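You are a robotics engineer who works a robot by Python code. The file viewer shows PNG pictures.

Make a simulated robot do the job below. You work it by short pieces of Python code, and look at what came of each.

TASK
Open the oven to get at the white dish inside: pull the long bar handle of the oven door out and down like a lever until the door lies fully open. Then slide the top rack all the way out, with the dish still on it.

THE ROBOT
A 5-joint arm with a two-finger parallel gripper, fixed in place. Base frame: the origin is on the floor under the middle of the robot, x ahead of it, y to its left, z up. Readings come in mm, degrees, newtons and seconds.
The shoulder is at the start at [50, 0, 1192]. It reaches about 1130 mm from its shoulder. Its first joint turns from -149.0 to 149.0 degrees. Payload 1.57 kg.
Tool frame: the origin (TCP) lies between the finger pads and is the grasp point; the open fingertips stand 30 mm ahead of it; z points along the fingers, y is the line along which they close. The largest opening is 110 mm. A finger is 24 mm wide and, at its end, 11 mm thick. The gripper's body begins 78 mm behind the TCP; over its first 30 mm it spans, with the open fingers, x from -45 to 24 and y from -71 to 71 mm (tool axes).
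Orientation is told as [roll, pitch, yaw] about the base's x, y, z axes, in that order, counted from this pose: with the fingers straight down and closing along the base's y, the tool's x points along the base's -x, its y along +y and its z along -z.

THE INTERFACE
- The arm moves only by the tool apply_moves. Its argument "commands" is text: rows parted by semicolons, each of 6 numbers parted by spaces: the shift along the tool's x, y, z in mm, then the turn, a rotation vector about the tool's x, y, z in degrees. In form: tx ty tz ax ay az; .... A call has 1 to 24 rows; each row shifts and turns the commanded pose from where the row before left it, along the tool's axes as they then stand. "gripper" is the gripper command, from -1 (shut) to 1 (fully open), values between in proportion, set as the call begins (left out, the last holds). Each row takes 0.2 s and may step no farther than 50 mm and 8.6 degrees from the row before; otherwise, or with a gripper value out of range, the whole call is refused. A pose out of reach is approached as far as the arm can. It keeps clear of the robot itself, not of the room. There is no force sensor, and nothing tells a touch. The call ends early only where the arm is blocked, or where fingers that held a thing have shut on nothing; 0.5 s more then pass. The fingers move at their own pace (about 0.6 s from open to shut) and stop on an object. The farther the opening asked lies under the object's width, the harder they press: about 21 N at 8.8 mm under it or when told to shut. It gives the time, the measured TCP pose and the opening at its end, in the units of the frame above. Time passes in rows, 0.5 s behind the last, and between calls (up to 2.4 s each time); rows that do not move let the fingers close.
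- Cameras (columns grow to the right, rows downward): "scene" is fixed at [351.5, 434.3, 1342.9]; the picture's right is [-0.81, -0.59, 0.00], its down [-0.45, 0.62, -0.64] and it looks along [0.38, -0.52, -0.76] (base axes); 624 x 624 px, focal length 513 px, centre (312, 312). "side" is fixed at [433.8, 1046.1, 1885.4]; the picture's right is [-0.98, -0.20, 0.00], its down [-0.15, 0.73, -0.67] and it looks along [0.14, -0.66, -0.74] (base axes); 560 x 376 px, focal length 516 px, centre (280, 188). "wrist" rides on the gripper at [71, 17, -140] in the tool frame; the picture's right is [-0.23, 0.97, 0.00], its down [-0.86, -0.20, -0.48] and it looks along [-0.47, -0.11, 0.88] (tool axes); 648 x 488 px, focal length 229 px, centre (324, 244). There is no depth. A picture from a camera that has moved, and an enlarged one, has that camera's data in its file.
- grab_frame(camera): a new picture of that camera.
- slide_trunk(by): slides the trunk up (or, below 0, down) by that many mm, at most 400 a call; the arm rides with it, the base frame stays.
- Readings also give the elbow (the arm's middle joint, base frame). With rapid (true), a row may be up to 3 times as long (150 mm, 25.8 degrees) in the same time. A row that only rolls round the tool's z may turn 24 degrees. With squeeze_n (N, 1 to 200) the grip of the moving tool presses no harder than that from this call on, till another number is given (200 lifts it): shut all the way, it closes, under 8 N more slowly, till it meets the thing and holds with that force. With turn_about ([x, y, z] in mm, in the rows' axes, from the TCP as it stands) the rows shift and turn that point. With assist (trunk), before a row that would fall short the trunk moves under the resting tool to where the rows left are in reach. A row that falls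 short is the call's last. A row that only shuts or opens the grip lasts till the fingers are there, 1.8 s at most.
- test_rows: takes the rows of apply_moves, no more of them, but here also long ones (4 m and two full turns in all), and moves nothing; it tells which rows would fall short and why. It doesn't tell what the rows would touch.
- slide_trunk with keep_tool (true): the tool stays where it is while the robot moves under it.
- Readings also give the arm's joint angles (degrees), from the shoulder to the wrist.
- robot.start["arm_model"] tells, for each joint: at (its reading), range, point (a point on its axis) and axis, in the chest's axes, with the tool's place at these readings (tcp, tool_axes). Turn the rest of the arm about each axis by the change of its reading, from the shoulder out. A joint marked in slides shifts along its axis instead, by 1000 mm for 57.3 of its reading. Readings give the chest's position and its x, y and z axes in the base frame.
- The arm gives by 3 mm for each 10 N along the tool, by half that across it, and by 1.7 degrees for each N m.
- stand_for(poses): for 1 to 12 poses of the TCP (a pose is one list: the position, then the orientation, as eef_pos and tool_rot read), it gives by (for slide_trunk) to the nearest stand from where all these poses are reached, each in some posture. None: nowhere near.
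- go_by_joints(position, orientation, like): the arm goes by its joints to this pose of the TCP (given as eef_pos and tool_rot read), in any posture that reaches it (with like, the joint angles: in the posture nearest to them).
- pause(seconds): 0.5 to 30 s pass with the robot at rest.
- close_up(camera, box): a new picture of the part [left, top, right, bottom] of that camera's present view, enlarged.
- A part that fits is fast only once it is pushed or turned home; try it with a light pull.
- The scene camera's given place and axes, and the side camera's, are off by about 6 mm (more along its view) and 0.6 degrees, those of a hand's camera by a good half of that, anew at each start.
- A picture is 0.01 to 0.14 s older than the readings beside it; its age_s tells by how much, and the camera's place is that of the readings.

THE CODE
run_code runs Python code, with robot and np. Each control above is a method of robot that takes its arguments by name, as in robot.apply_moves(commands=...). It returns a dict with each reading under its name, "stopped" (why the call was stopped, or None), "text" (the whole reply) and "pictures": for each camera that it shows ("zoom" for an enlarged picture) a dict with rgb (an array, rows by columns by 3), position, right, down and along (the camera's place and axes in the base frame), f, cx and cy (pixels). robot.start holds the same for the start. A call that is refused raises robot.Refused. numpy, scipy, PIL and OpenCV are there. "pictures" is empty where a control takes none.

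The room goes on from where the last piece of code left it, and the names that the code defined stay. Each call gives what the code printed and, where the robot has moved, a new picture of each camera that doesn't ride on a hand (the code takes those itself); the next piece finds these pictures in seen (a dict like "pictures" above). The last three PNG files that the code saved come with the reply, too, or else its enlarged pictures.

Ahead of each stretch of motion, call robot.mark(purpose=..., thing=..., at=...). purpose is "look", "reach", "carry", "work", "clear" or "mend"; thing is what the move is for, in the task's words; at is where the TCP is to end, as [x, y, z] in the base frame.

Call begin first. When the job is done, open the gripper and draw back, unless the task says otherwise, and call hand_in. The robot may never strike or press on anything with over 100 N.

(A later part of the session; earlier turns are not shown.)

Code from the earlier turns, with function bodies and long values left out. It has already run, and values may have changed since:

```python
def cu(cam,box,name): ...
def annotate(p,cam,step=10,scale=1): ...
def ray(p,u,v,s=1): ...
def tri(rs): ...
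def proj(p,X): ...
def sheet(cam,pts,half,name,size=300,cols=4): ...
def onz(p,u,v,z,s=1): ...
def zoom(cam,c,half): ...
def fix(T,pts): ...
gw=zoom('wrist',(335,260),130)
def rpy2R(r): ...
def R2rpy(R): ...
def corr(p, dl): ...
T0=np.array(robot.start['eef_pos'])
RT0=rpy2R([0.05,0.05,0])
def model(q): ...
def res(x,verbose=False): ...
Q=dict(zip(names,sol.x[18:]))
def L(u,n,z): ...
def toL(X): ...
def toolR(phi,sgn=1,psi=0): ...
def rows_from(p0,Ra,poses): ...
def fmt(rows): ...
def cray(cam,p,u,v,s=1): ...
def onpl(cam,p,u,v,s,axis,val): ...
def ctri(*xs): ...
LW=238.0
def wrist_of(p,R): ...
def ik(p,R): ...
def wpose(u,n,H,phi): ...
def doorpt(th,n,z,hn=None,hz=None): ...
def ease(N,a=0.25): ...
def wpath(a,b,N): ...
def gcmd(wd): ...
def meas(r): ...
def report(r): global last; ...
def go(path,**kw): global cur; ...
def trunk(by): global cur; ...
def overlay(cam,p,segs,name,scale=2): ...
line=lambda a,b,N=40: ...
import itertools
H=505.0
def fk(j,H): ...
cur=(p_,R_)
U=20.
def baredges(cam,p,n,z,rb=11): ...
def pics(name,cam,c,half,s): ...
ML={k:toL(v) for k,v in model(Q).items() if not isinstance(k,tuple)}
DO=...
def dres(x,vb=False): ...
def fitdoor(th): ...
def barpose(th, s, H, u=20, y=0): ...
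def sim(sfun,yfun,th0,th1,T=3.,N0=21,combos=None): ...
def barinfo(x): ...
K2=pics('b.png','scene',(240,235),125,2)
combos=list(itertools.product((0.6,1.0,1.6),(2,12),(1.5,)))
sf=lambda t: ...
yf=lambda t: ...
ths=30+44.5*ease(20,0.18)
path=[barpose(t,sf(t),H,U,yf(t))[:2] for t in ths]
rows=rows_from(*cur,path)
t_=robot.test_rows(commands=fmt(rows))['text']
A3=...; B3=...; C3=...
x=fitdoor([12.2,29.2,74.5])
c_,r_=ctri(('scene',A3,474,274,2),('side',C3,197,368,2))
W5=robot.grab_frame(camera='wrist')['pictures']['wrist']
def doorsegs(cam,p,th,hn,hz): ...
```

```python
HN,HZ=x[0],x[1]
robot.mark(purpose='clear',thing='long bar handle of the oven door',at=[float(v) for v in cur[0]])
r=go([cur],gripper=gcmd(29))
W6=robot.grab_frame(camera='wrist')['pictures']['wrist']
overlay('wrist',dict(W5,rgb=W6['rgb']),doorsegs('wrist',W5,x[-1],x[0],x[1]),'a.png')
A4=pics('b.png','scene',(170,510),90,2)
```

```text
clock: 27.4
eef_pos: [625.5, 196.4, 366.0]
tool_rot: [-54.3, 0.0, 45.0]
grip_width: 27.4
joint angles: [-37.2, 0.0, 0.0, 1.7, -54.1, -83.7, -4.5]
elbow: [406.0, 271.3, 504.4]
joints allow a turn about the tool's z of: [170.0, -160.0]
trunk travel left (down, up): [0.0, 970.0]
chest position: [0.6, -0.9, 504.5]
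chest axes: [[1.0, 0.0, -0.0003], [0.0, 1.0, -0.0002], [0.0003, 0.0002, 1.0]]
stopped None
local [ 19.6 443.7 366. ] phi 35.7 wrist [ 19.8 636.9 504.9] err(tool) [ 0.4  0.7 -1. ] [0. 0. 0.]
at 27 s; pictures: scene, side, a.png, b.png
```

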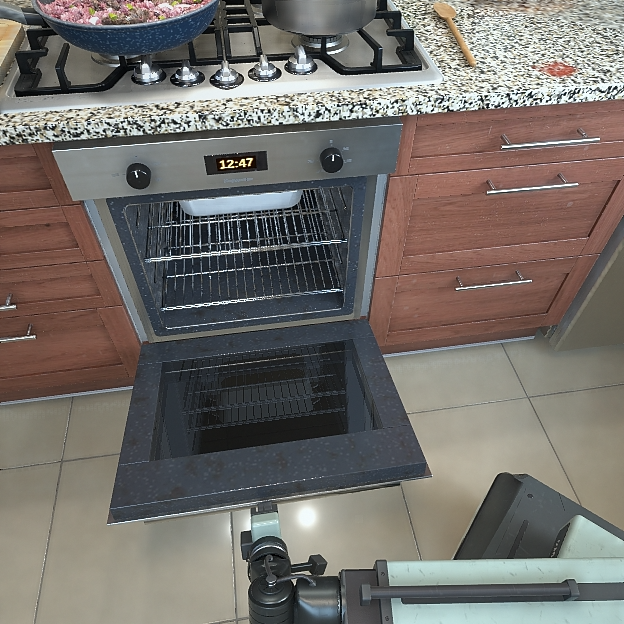

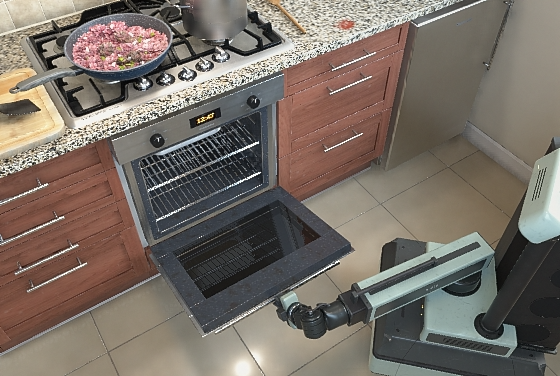

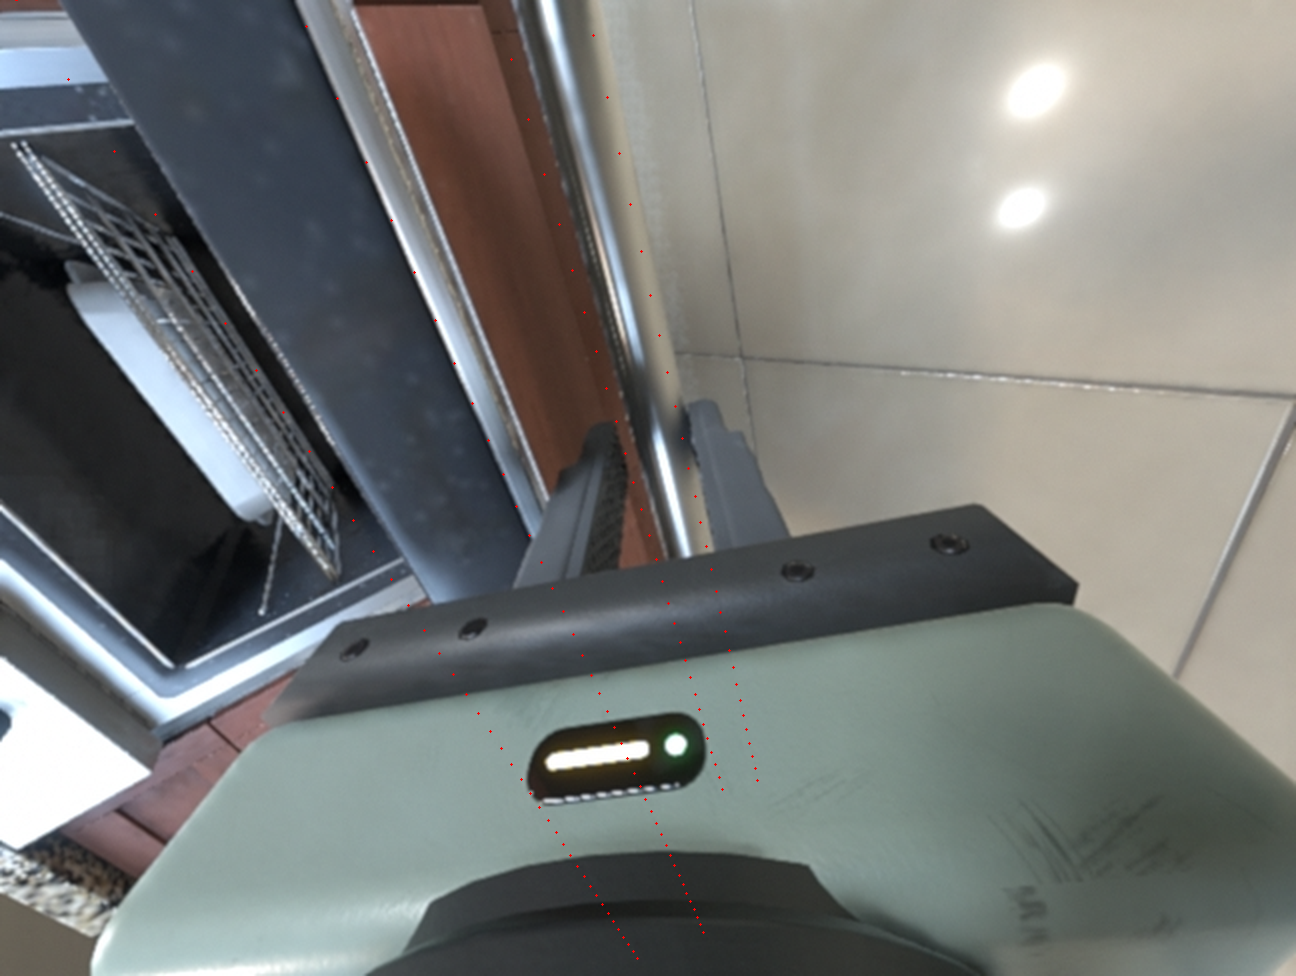

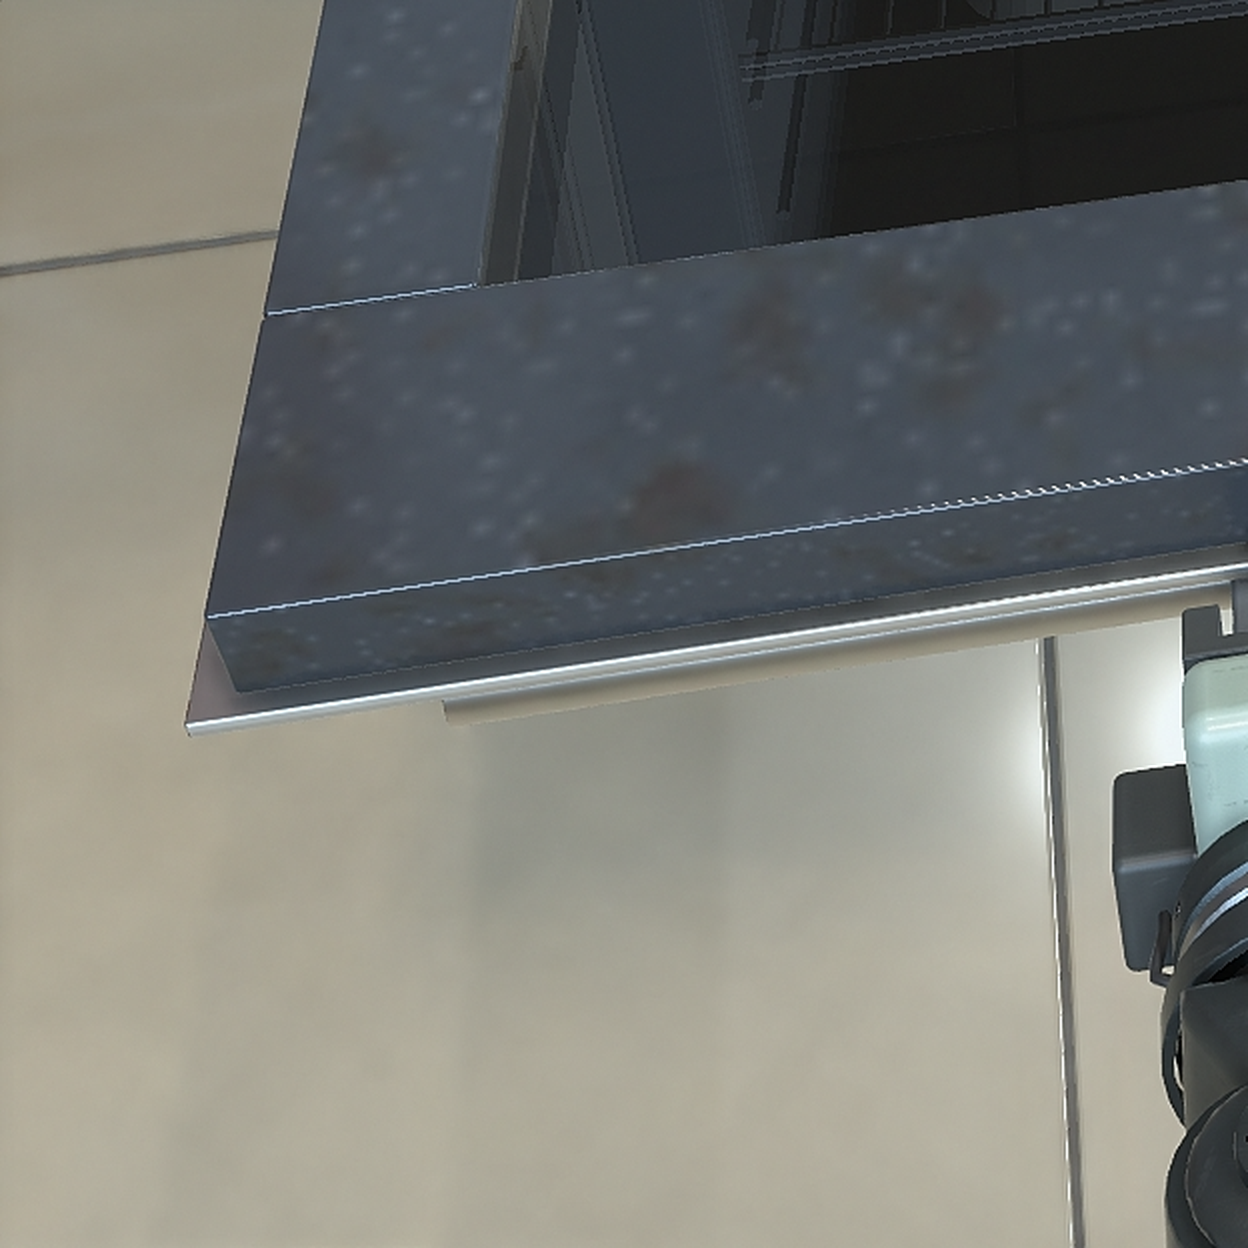

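```python
DO.append([('scene',A4,{'doorTL':(188,737),'inL':(207,617)})])
x=fitdoor([12.2,29.2,74.5,75]);th0=x[-1]
e0=cur[1].T@(L(U,*doorpt(th0,0,766))-cur[0]);print(e0)
def ptpose(n,z,s,y,H,u):
    dd=np.hypot(LW+s,y);phi=np.degrees(np.arcsin((H-z)/dd)-np.arctan2(y,LW+s));R=toolR(phi)
    return L(u,n,z)-s*R[:,2]-y*R[:,1],R,phi
plan=[(th0,-33),(75.4,-25),(76.2,-17),(77.6,-11),(79.6,-7),(82,-3),(84.4,1),(86.5,5),(88.2,10),(89.5,15),(90.6,21),(91.4,28)]
path=[]
for t,ze in plan:
    p,R,phi=ptpose(*doorpt(t,0,766),ze,e0[1]+np.interp(ze,[-7,3],[0,5]),H,U);path.append((p,R))
    b_=R.T@(L(U,*doorpt(min(t,90),Q['bn'],Q['bz']))-p)+[0,2,0]
    cl=min(np.hypot(max(0,lo-b_[1],b_[1]-hi),max(0,b_[2]-30))-11 for lo,hi in((14,25),(-25,-14)))
    print(round(t,1),toL(p),round(phi,1),'wrist n %.0f'%toL(wrist_of(p,R))[1],'bar',b_,'clear %.1f'%cl)
wn=toL(wrist_of(p,R))[1]
path+=[wpose(U,wn+12,H,phi-0.7),wpose(U,wn+22,H,phi-1.5)]
for p,R in path[-3:]: print('edge at 90',R.T@(L(U,*doorpt(90,0,766))-p))
rows=rows_from(*cur,path);print(rows);print(robot.test_rows(commands=fmt(rows))['text'])
```

```text
0 barL scene [-0.4  0.2]
0 barR scene [ 0.4 -0.6]
1 barL scene [-0.6 -0.2]
1 barR scene [ 0.6 -0.9]
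2 doorTL scene [ 0.1 -0.5]
2 barL side [-0.6 -0.8]
2 doorTR side [ 0.4 -0. ]
3 doorTL scene [ 0.2 -0.5]
3 inL scene [-0.2  0.5]
[-4.81, 294.32, 12.18, 29.15, 74.46, 75.07] [0.3 0.4 0.  0.  0.1 0.1] 40.88216438423199
[ -0.  -31.2 -34.3]
75.1 [ 20.  443.3 366.8] 35.5 wrist n 637 bar [ 0.   4.  21.6] clear -1.0
75.4 [ 20.  450.1 368.8] 34.9 wrist n 645 bar [ 0.   4.3 29.4] clear -1.3
76.2 [ 20.  458.5 367. ] 35.4 wrist n 652 bar [ 0.   3.  38.2] clear 2.7
77.6 [ 20.  467.1 359.6] 37.6 wrist n 656 bar [-0.  -0.5 46.1] clear 10.0
79.6 [ 20.  475.4 346.9] 41.6 wrist n 653 bar [-0.  -6.6 52.8] clear 12.9
82 [ 20.  481.9 333. ] 46.3 wrist n 646 bar [ -0.  -12.1  59.1] clear 18.1
84.4 [ 20.  486.8 319.5] 51.2 wrist n 636 bar [ -0.  -18.2  64.5] clear 23.5
86.5 [ 20.  490.7 307.9] 55.9 wrist n 624 bar [ -0.  -24.7  68.9] clear 27.9
88.2 [ 20.  494.3 299.9] 59.5 wrist n 615 bar [  0.  -30.7  73.6] clear 32.9
89.5 [ 20.  497.  294.8] 62.0 wrist n 609 bar [  0.  -34.9  78. ] clear 38.0
90.6 [ 20.  499.5 291.9] 63.6 wrist n 605 bar [  0.  -39.2  79.1] clear 40.1
91.4 [ 20.  502.4 291.7] 63.7 wrist n 608 bar [ -0.  -42.1  80.1] clear 42.0
edge at 90 [ -0.  -31.1  17.6]
edge at 90 [ -0.  -38.6  23.4]
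edge at 90 [  0.  -43.8  28.6]
[[-0.  -0.1 -1.2  0.2 -0.   0. ]
 [ 0.   2.3 -6.7  0.6  0.  -0. ]
 [ 0.   6.3 -5.9 -0.5  0.   0. ]
 [-0.  11.  -2.7 -2.2 -0.  -0. ]
 [-0.  15.1  1.2 -4.   0.   0. ]
 [ 0.  14.7  4.4 -4.7 -0.  -0. ]
 [ 0.  12.9  6.4 -4.9  0.   0. ]
 [-0.  10.2  6.6 -4.7 -0.  -0. ]
 [-0.   7.6  4.6 -3.6  0.  -0. ]
 [ 0.   4.8  3.  -2.5 -0.   0. ]
 [-0.   3.6  1.4 -1.5  0.   0. ]
 [ 0.   2.7 -1.1 -0.1  0.   0. ]
 [-0.   7.8 -5.3  0.7 -0.  -0. ]
 [-0.   5.6 -4.6  0.8  0.   0. ]]
every row is in reach
at 27 s; pictures: scene, side
```

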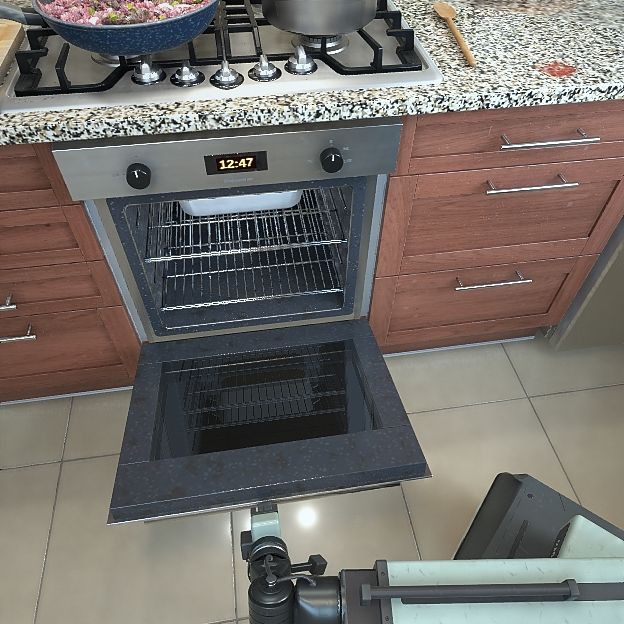

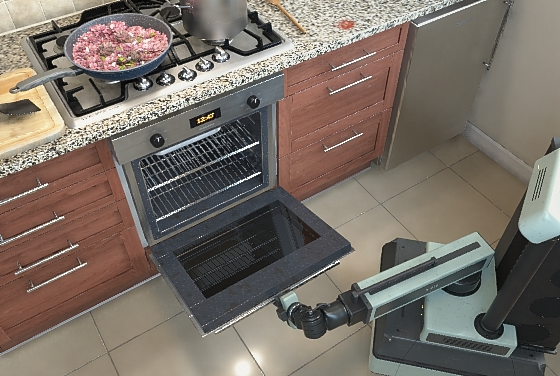

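```python
HN,HZ=x[0],x[1]
robot.mark(purpose='work',thing='oven door',at=[float(v) for v in path[-1][0]])
r=go(path[1:])
A5=pics('a.png','scene',(190,520),90,2)
B5=pics('b.png','scene',(370,500),90,2)
C5=pics('c.png','side',(268,312),62,2)
```

```text
clock: 30.4
eef_pos: [572.4, 250.5, 294.9]
tool_rot: [-27.9, -0.2, 45.1]
grip_width: 28.7
joint angles: [-36.6, 0.0, 0.0, 1.8, -27.6, -85.9, -7.4]
elbow: [413.0, 270.2, 505.5]
joints allow a turn about the tool's z of: [180.0, -160.0]
trunk travel left (down, up): [0.0, 970.0]
chest position: [0.5, -1.0, 504.5]
chest axes: [[1.0, 0.0, 0.0], [0.0, 1.0, 0.0], [0.0, 0.0, 1.0]]
stopped None
local [ 20.4 519.5 294.9] phi 62.1 wrist [ 19.6 630.8 505.2] err(tool) [-0.4  0.4 -0.6] [ 0.1 -0.2  0.1]
at 30 s; pictures: scene, side, a.png, b.png, c.png
```

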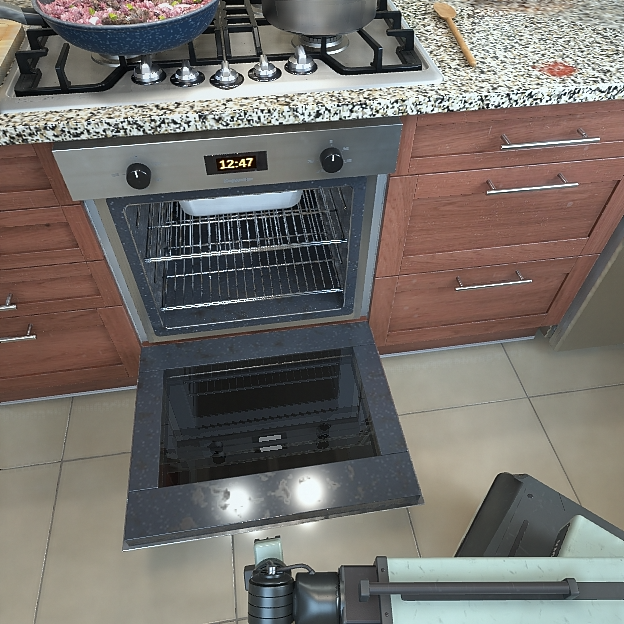

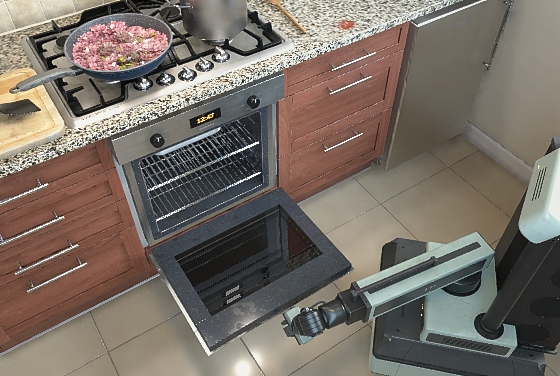

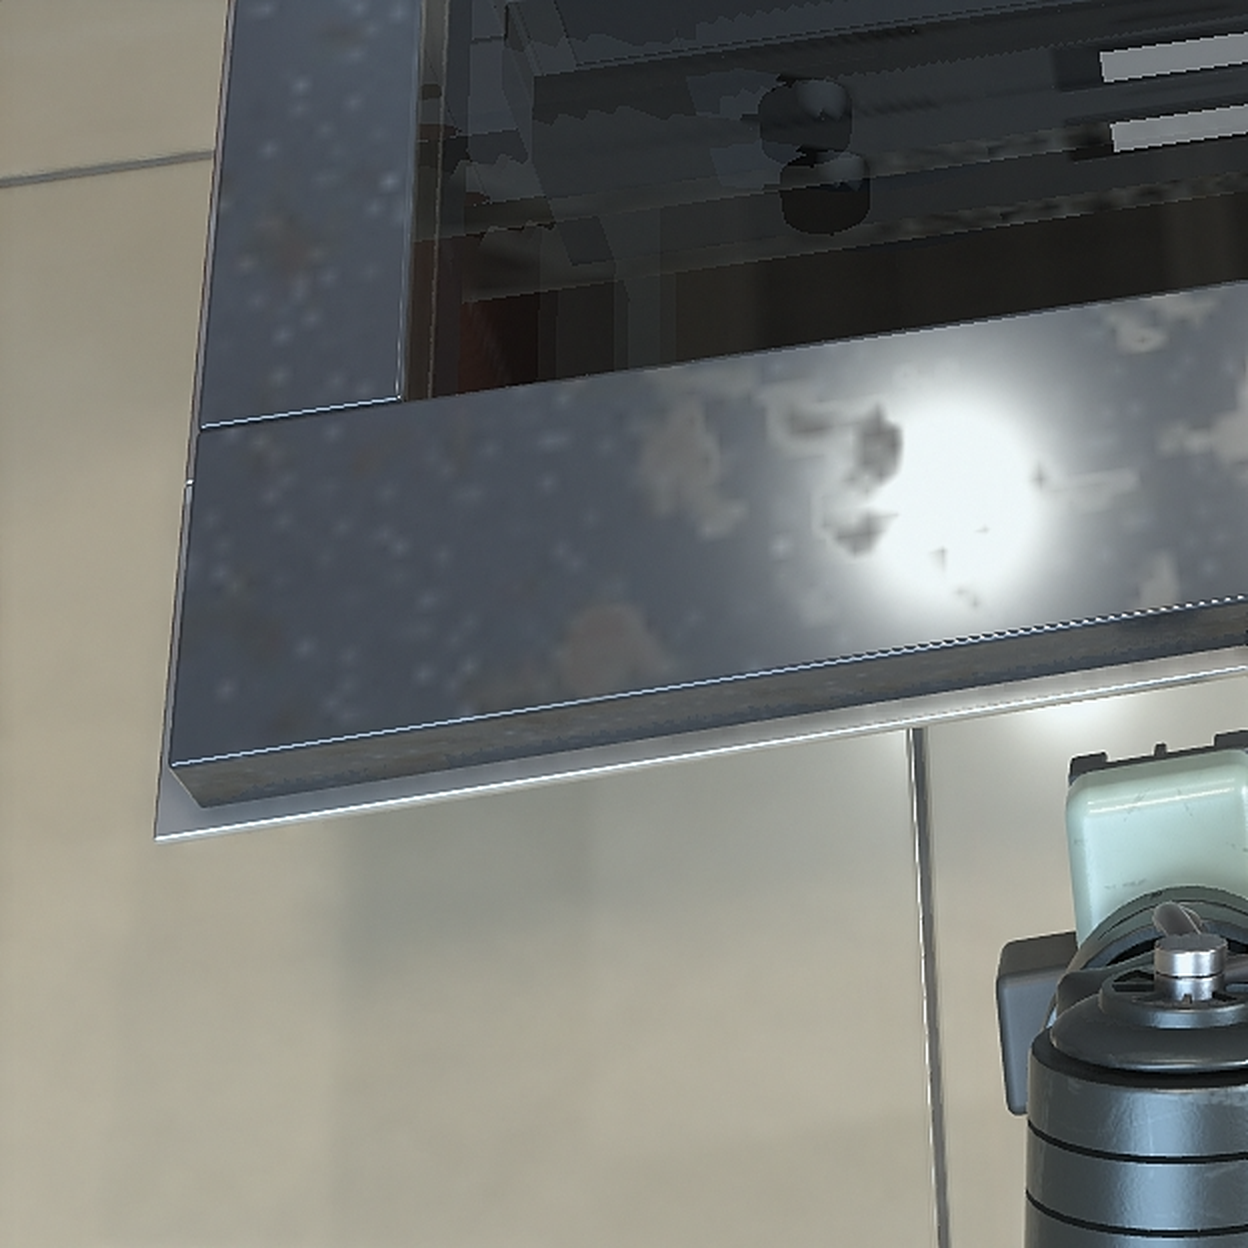

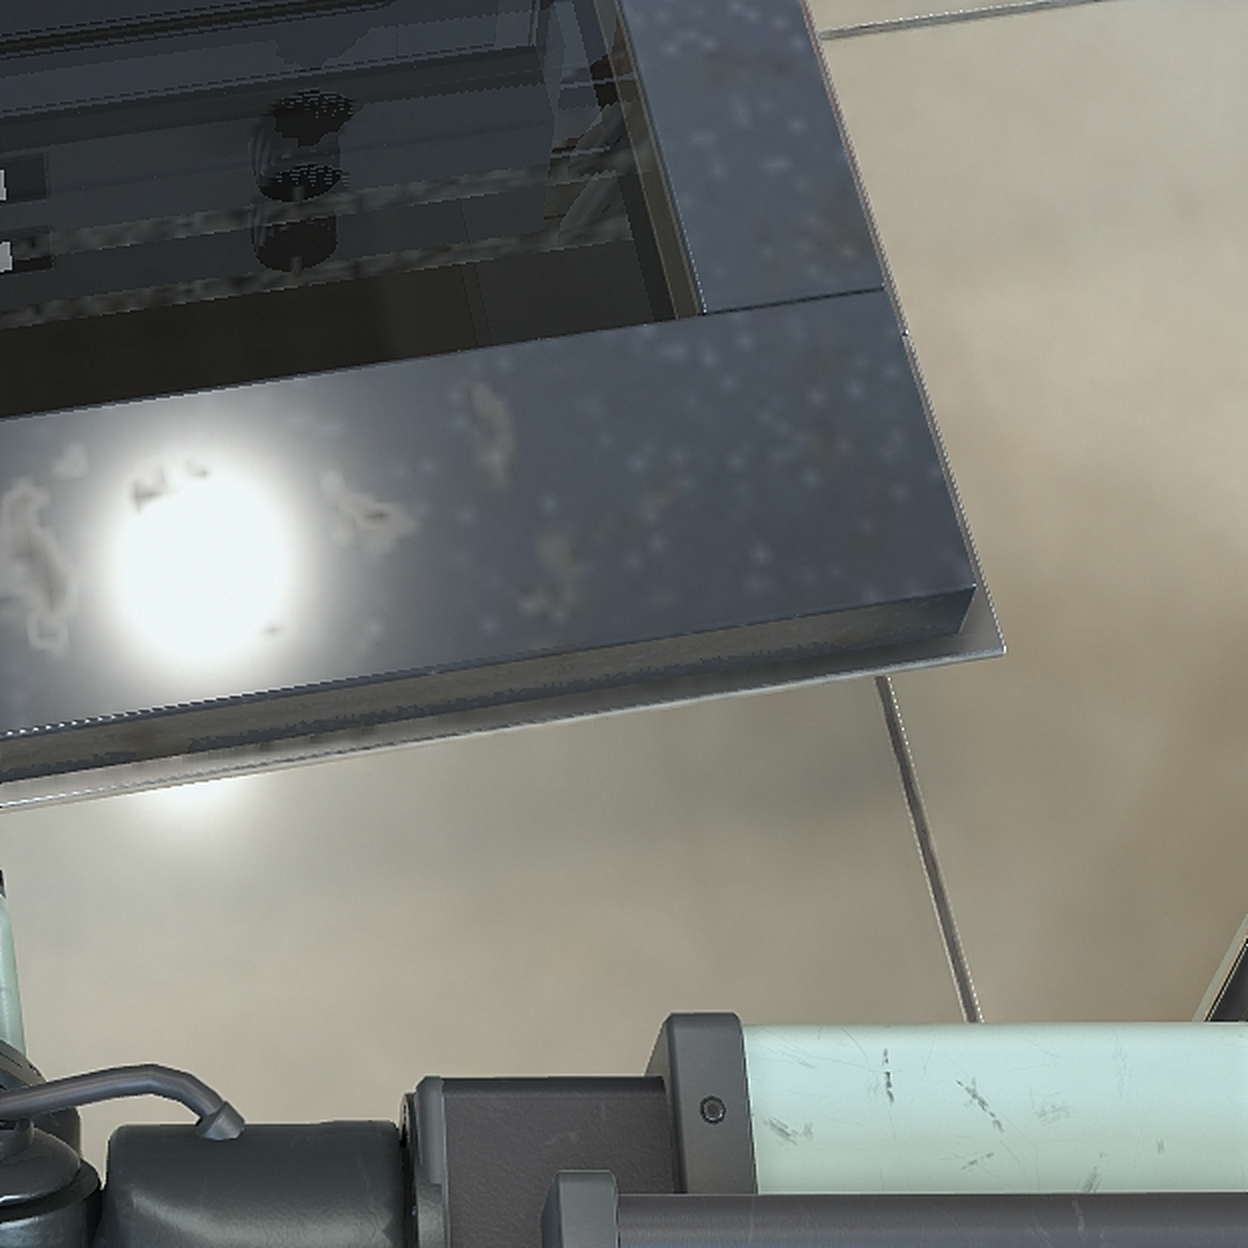

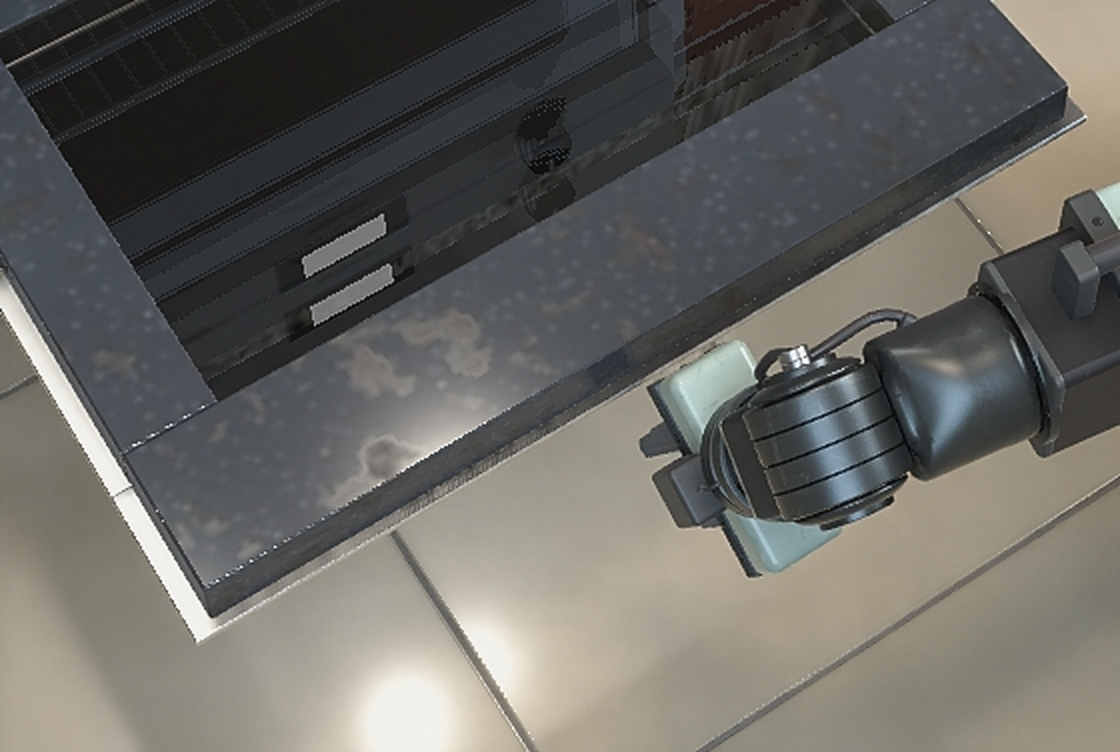

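```python
DO.append([('scene',A5,{'doorTL':(156,843),'inL':(169,767)}),
 ('scene',B5,{'doorTR':(1006,655),'inR':(975,586)}),
 ('side',C5,{'doorTL':(197,645),'inL':(204,589),'inR':(1068,89),'doorTR':(1086,121)})])
x=fitdoor([12.2,29.2,74.5,75,90])
RA=pics('a.png','scene',(180,260),52,2)
RB=pics('b.png','scene',(315,240),52,2)
RC=pics('c.png','side',(203,165),45,2)
```

```text
0 barL scene [-0.3  0.2]
0 barR scene [ 0.4 -0.6]
1 barL scene [-0.6 -0.2]
1 barR scene [ 0.6 -0.9]
2 doorTL scene [ 0.2 -0.5]
2 barL side [-0.6 -0.8]
3 doorTL scene [ 0.2 -0.5]
3 inL scene [-0.2  0.4]
4 doorTR scene [-0.4 -0.3]
4 inR scene [0.4 0.4]
4 inL side [0.4 0.2]
4 inR side [ 0.3 -0.5]
[-5.08, 294.25, 12.17, 29.14, 74.45, 75.07, 87.66] [0.3 0.4 0.  0.  0.1 0.1 0.1] 59.504148384000366
at 30 s; pictures: a.png, b.png, c.png
```

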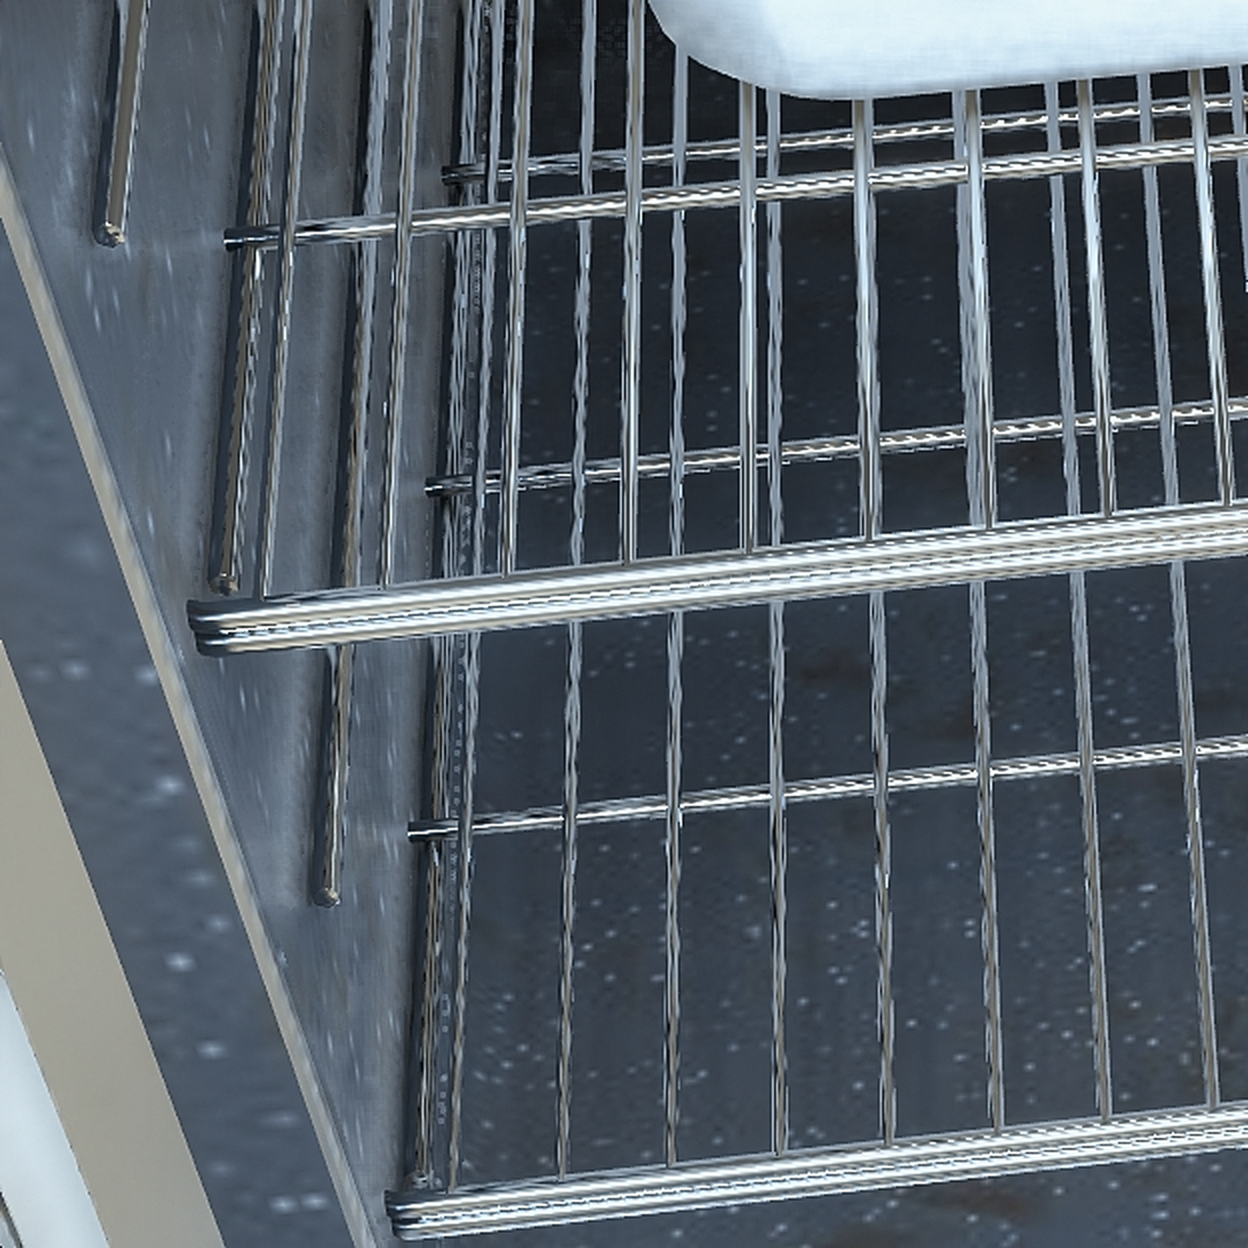

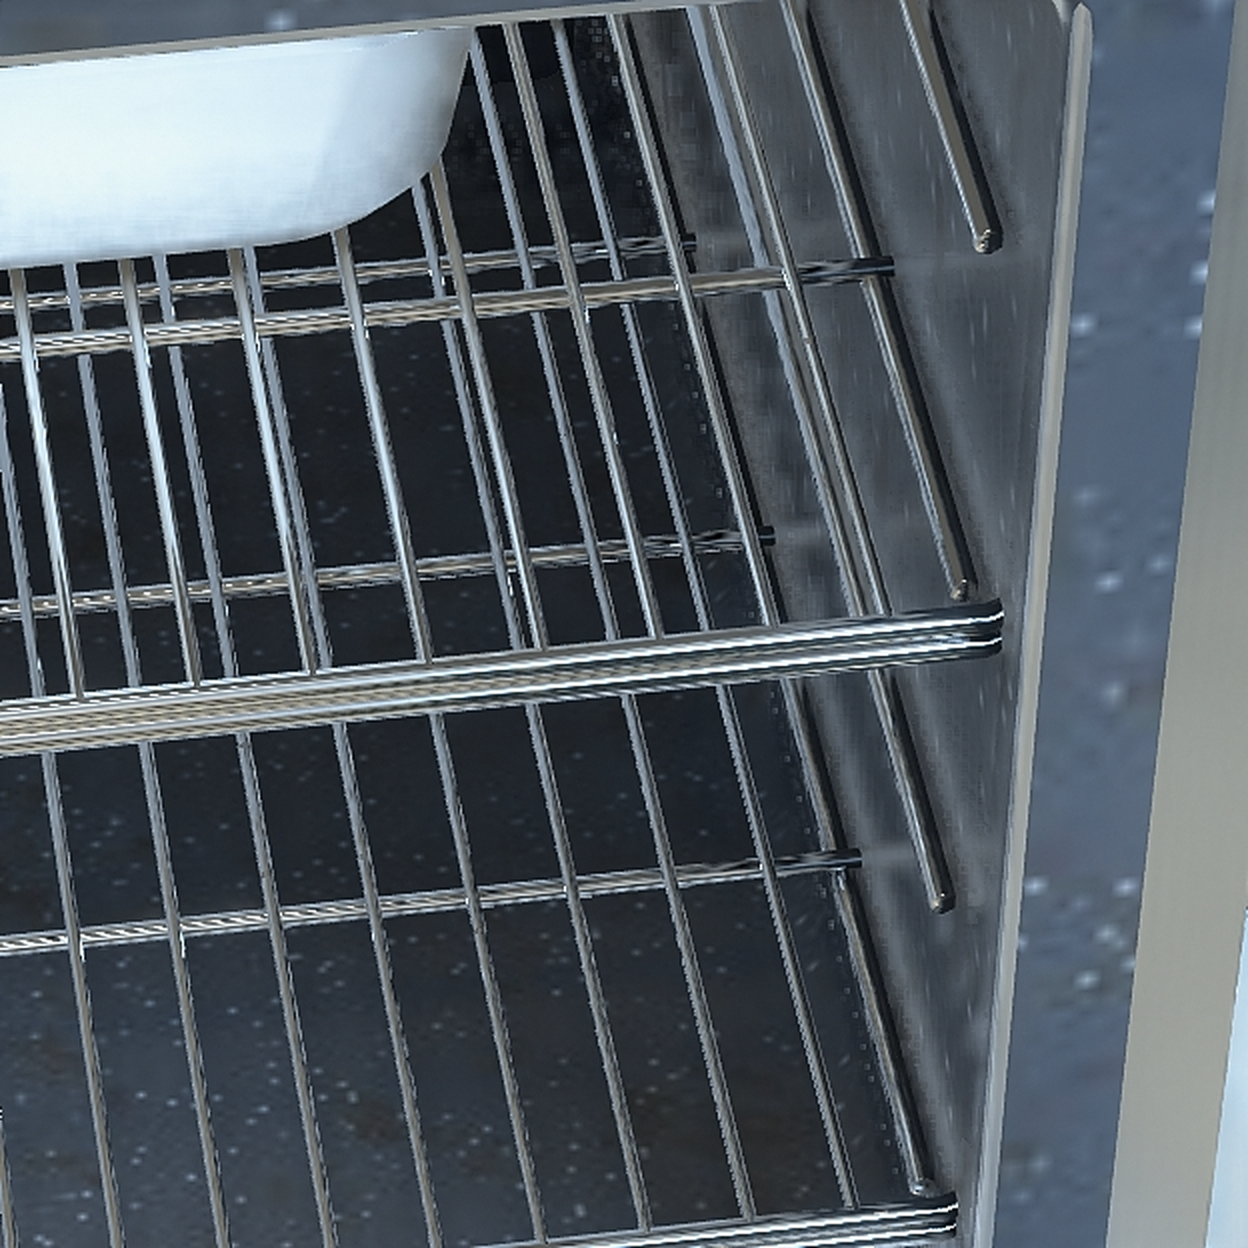

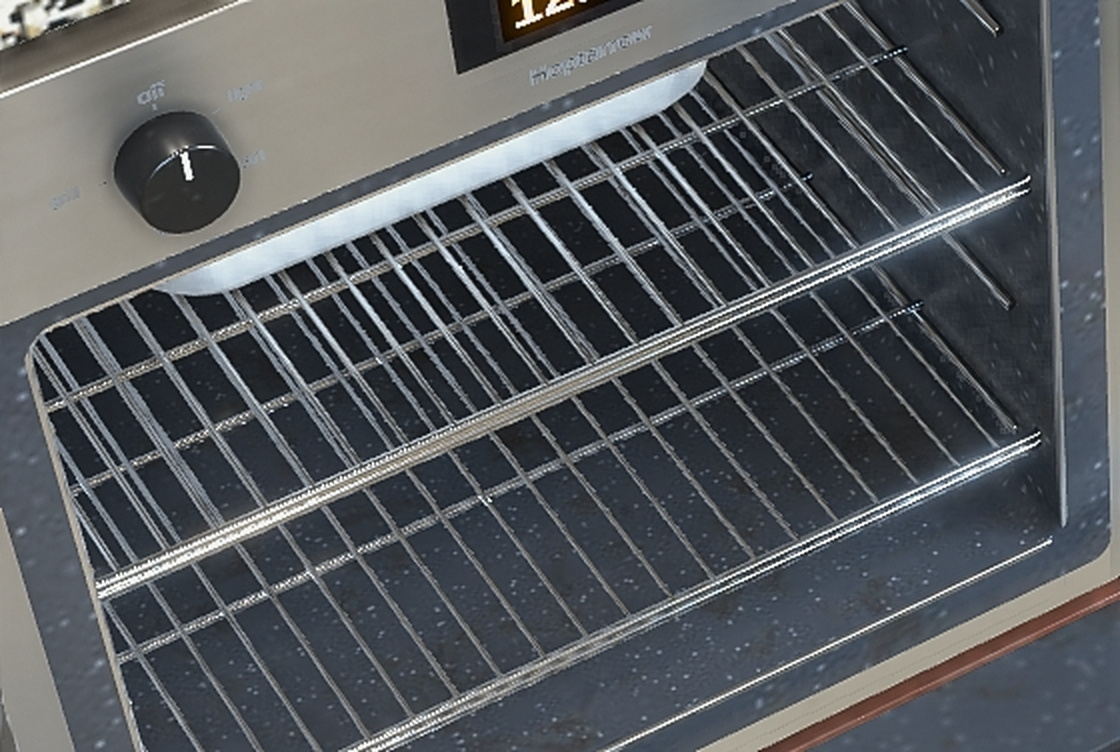

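```python
HN,HZ=x[0],x[1]
W7=robot.grab_frame(camera='wrist')['pictures']['wrist']
overlay('wrist',W7,doorsegs('wrist',W7,x[-1],x[0],x[1]),'a.png')
print('top rail R',ctri(('scene',RB,1002,627,2),('side',RC,1030,184,2)))
print('low rail R',ctri(('scene',RB,957,1214,2),('side',RC,1040,439,2)))
print('cross R',ctri(('scene',RB,895,266,2),('side',RC,906,49,2)))
print('guide',ctri(('scene',RB,988,241,2),('side',RC,997,30,2)),ctri(('scene',RB,963,589,2),('side',RC,1005,170,2)),ctri(('scene',RB,941,901,2),('side',RC,1011,304,2)))
for uu in (220,223,226):
    print(uu,onpl('scene',RA,193,630,2,'u',uu),onpl('scene',RB,1002,627,2,'u',-uu))
rl=ctri(('scene',RB,1002,627,2),('side',RC,1030,184,2))[0]
print('rail top/bottom',onpl('scene',RA,700,555,2,'n',rl[1]),onpl('scene',RA,705,610,2,'n',rl[1]))
print('dish foot',onpl('scene',K2,400,531,2,'z',rl[2]),onpl('scene',K2,860,489,2,'z',rl[2]))
print('opening top',onpl('scene',K2,600,430,2,'n',-48))
overlay('wrist',W5,[line(L(-223,rl[1],rl[2]),L(223,rl[1],rl[2]),15)],'b.png')
```

```text
top rail R (array([-226. ,  -60. ,  557.9]), [0.3, 0.3])
low rail R (array([-226.1,  -60.8,  392.6]), [0.8, 0.8])
cross R (array([-225.8, -169.2,  558.5]), [0.4, 0.4])
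guide (array([-222.4,  -77.2,  637.2]), [0.3, 0.3]) (array([-221.5,  -74.3,  556.7]), [0.5, 0.5]) (array([-221.2,  -73.9,  473.4]), [0.0, 0.0])
220 [220.  -36.9 579.3] [-220.   -36.   580.1]
223 [223.  -47.9 569.3] [-223.   -47.8  569.4]
226 [226.  -58.9 559.2] [-226.   -59.7  558.6]
rail top/bottom [133.8 -60.  564.2] [135.4 -60.  550.5]
dish foot [ 114.8 -196.9  557.9] [-106.7 -196.6  557.9]
opening top [ 11.  -48.  715.7]
at 30 s; pictures: a.png, b.png
```

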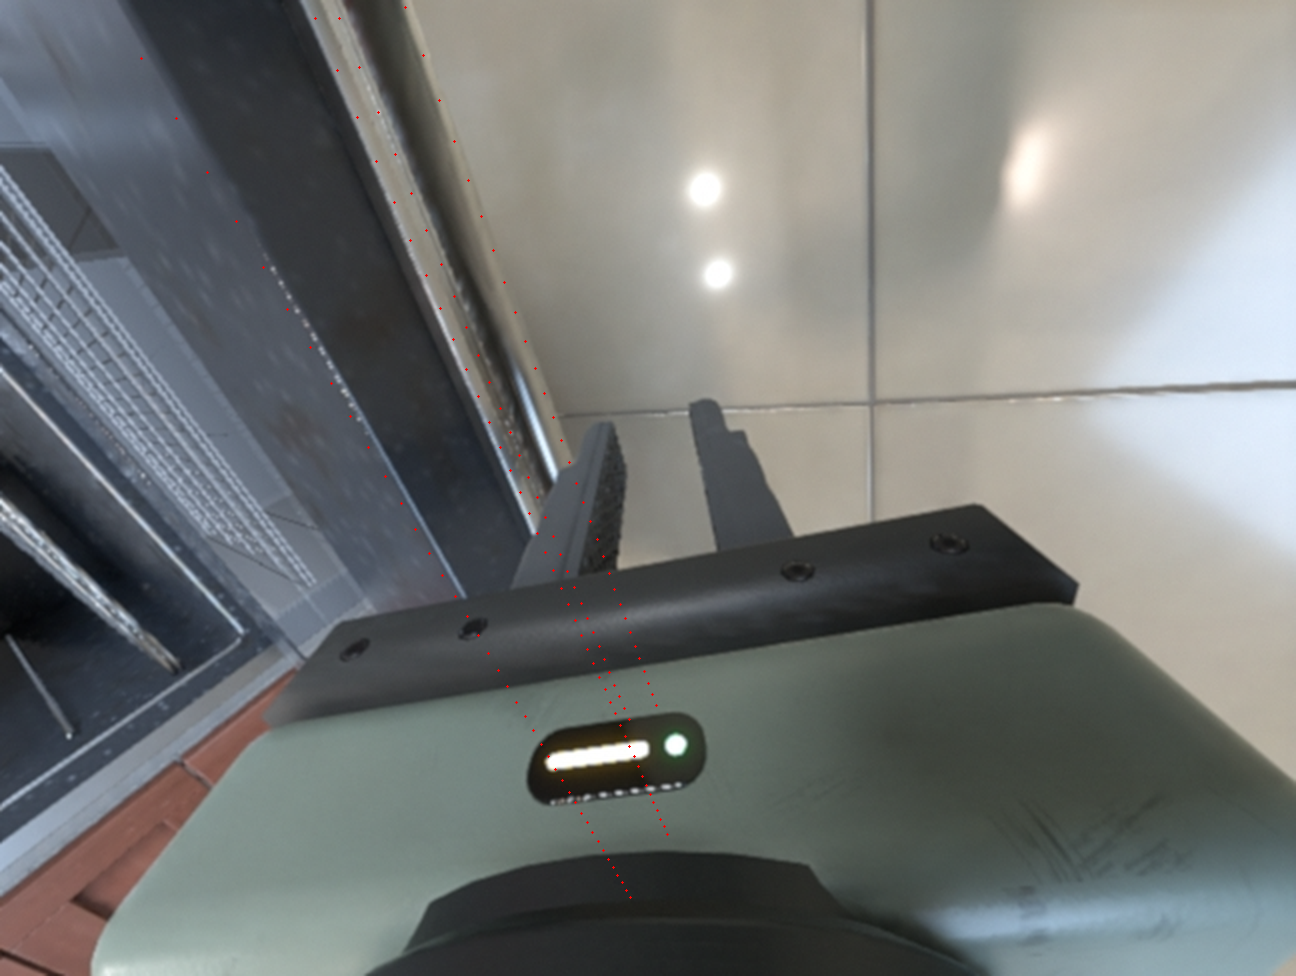

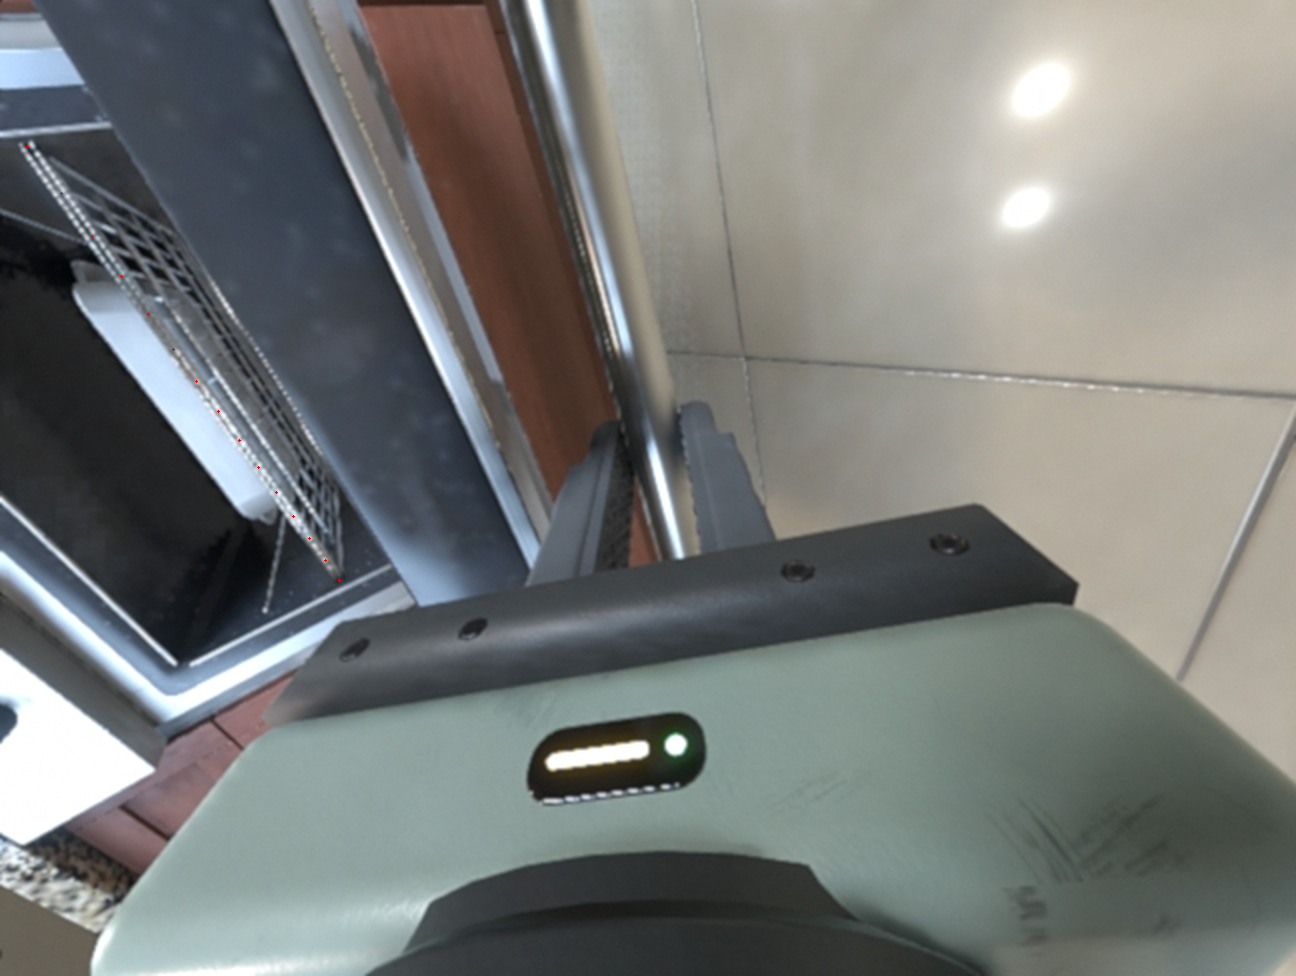

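```python
RN,RZ=-60.,557.5
robot.mark(purpose='reach',thing='top rack',at=[float(v) for v in L(0,RN-15,RZ)])
r=trunk(RZ-H);H=RZ
def tpose(u,n,z):
    phi=np.degrees(np.arcsin((H-z)/LW));return L(u,n,z),toolR(phi)
def bez(Pts,N,wrot=5.5,a=0.22):
    from math import comb
    Pts=np.array(Pts,float);t=np.linspace(0,1,400)[:,None];k=len(Pts)-1
    B=sum(comb(k,i)*t**i*(1-t)**(k-i)*Pts[i] for i in range(k+1))
    ph=np.degrees(np.arcsin((H-B[:,2])/LW))
    ds=np.hypot(np.linalg.norm(np.diff(B,axis=0),axis=1),wrot*np.diff(ph));s=np.r_[0,np.cumsum(ds)];s/=s[-1]
    return [tpose(*[np.interp(e_,s,B[:,j]) for j in range(3)]) for e_ in ease(N,a)]
c0=toL(cur[0])
path=bez([c0,(20,530,480),(10,380,RZ),(0,200,RZ),(0,RN-15,RZ)],24)
for p,R in path:
    corners=np.array([toL(p+R@np.array([0,y,z])) for y,z in((-36,30),(36,30),(-55,-78),(55,-78))])
    cl=np.hypot(np.maximum(0,corners[:,1]-468),np.maximum(0,corners[:,2]-348)).min()
    print(toL(p),'clear %.0f'%cl,ik(p,R))
rows=rows_from(*cur,path);print(np.linalg.norm(rows[:,:3],axis=1).max(),np.linalg.norm(rows[:,3:],axis=1).max());print(robot.test_rows(commands=fmt(rows))['text'])
```

```text
clock: 31.6
eef_pos: [571.5, 250.4, 346.2]
tool_rot: [-27.7, -0.2, 45.0]
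grip_width: 28.7
joint angles: [-36.5, 0.0, 0.0, 1.8, -27.5, -85.9, -7.5]
elbow: [412.3, 268.0, 557.6]
trunk travel left (down, up): [-53.0, 918.0]
chest position: [-0.6, 0.7, 556.6]
chest axes: [[1.0, 0.0, 0.0], [0.0, 1.0, 0.0], [0.0, 0.0, 1.0]]
stopped None
local [ 19.7 520.  346.2] phi 62.3 wrist [ 19.  630.7 556.9] err(tool) [0.3 1.4 0.2] [-0.1 -0.2  0.1]
[ 20.  519.1 350.6] clear 5 [-37.2   1.8 -29.4 -86.1  -6.9 557.5]
[ 20.  519.4 357.3] clear 6 [-38.4   1.7 -32.6 -86.4  -5.6 557.5]
[ 19.9 519.1 367.8] clear 18 [-39.9   1.6 -37.  -86.9  -4.1 557.5]
[ 19.7 517.4 382.8] clear 37 [-41.6   1.5 -42.7 -87.6  -2.6 557.5]
[ 19.3 512.4 402.3] clear 46 [-43.    1.5 -49.3 -88.5  -1.3 557.5]
[ 18.6 503.2 423.4] clear 42 [-43.7   1.4 -55.7 -88.9  -0.7 557.5]
[ 17.7 489.  444.8] clear 52 [-43.6   1.4 -61.7 -88.7  -0.7 557.5]
[ 16.4 469.2 465.6] clear 73 [-42.6   1.3 -67.3 -87.7  -1.  557.5]
[ 14.8 443.8 484.9] clear 94 [-40.6   1.3 -72.2 -85.8  -1.3 557.5]
[ 13.1 413.5 502. ] clear 112 [-37.9   1.4 -76.4 -83.1  -1.7 557.5]
[ 11.3 379.2 516.4] clear 128 [-34.7   1.5 -79.9 -79.8  -1.8 557.5]
[  9.5 342.  528. ] clear 135 [-31.    1.8 -82.7 -76.1  -1.8 557.5]
[  7.8 302.9 537. ] clear 141 [-27.2   2.4 -84.8 -72.2  -1.6 557.5]
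[  6.1 262.4 543.8] clear 145 [-23.3   3.  -86.5 -68.3  -1.3 557.5]
[  4.7 221.3 548.8] clear 149 [-19.6   3.9 -87.7 -64.5  -1.  557.5]
[  3.4 179.7 552.3] clear 151 [-16.    4.9 -88.6 -60.9  -0.7 557.5]
[  2.4 137.8 554.6] clear 153 [-12.6   6.1 -89.2 -57.5  -0.4 557.5]
[  1.5  95.9 556.1] clear 154 [ -9.4   7.4 -89.6 -54.3  -0.2 557.5]
[  0.9  53.9 556.9] clear 154 [ -6.5   8.8 -89.8 -51.4  -0.1 557.5]
[  0.4  12.9 557.3] clear 154 [ -3.8  10.3 -89.9 -48.8  -0.  557.5]
[  0.1 -21.  557.5] clear 154 [ -1.8  11.6 -90.  -46.7  -0.  557.5]
[  0.  -46.9 557.5] clear 154 [ -0.3  12.7 -90.  -45.3  -0.  557.5]
[  0.  -65.  557.5] clear 154 [  0.7  13.4 -90.  -44.3  -0.  557.5]
[ -0.  -75.  557.5] clear 154 [  1.2  13.8 -90.  -43.8  -0.  557.5]
42.00989336372312 6.52946306540623
every row is in reach
at 32 s; pictures: scene, side
```

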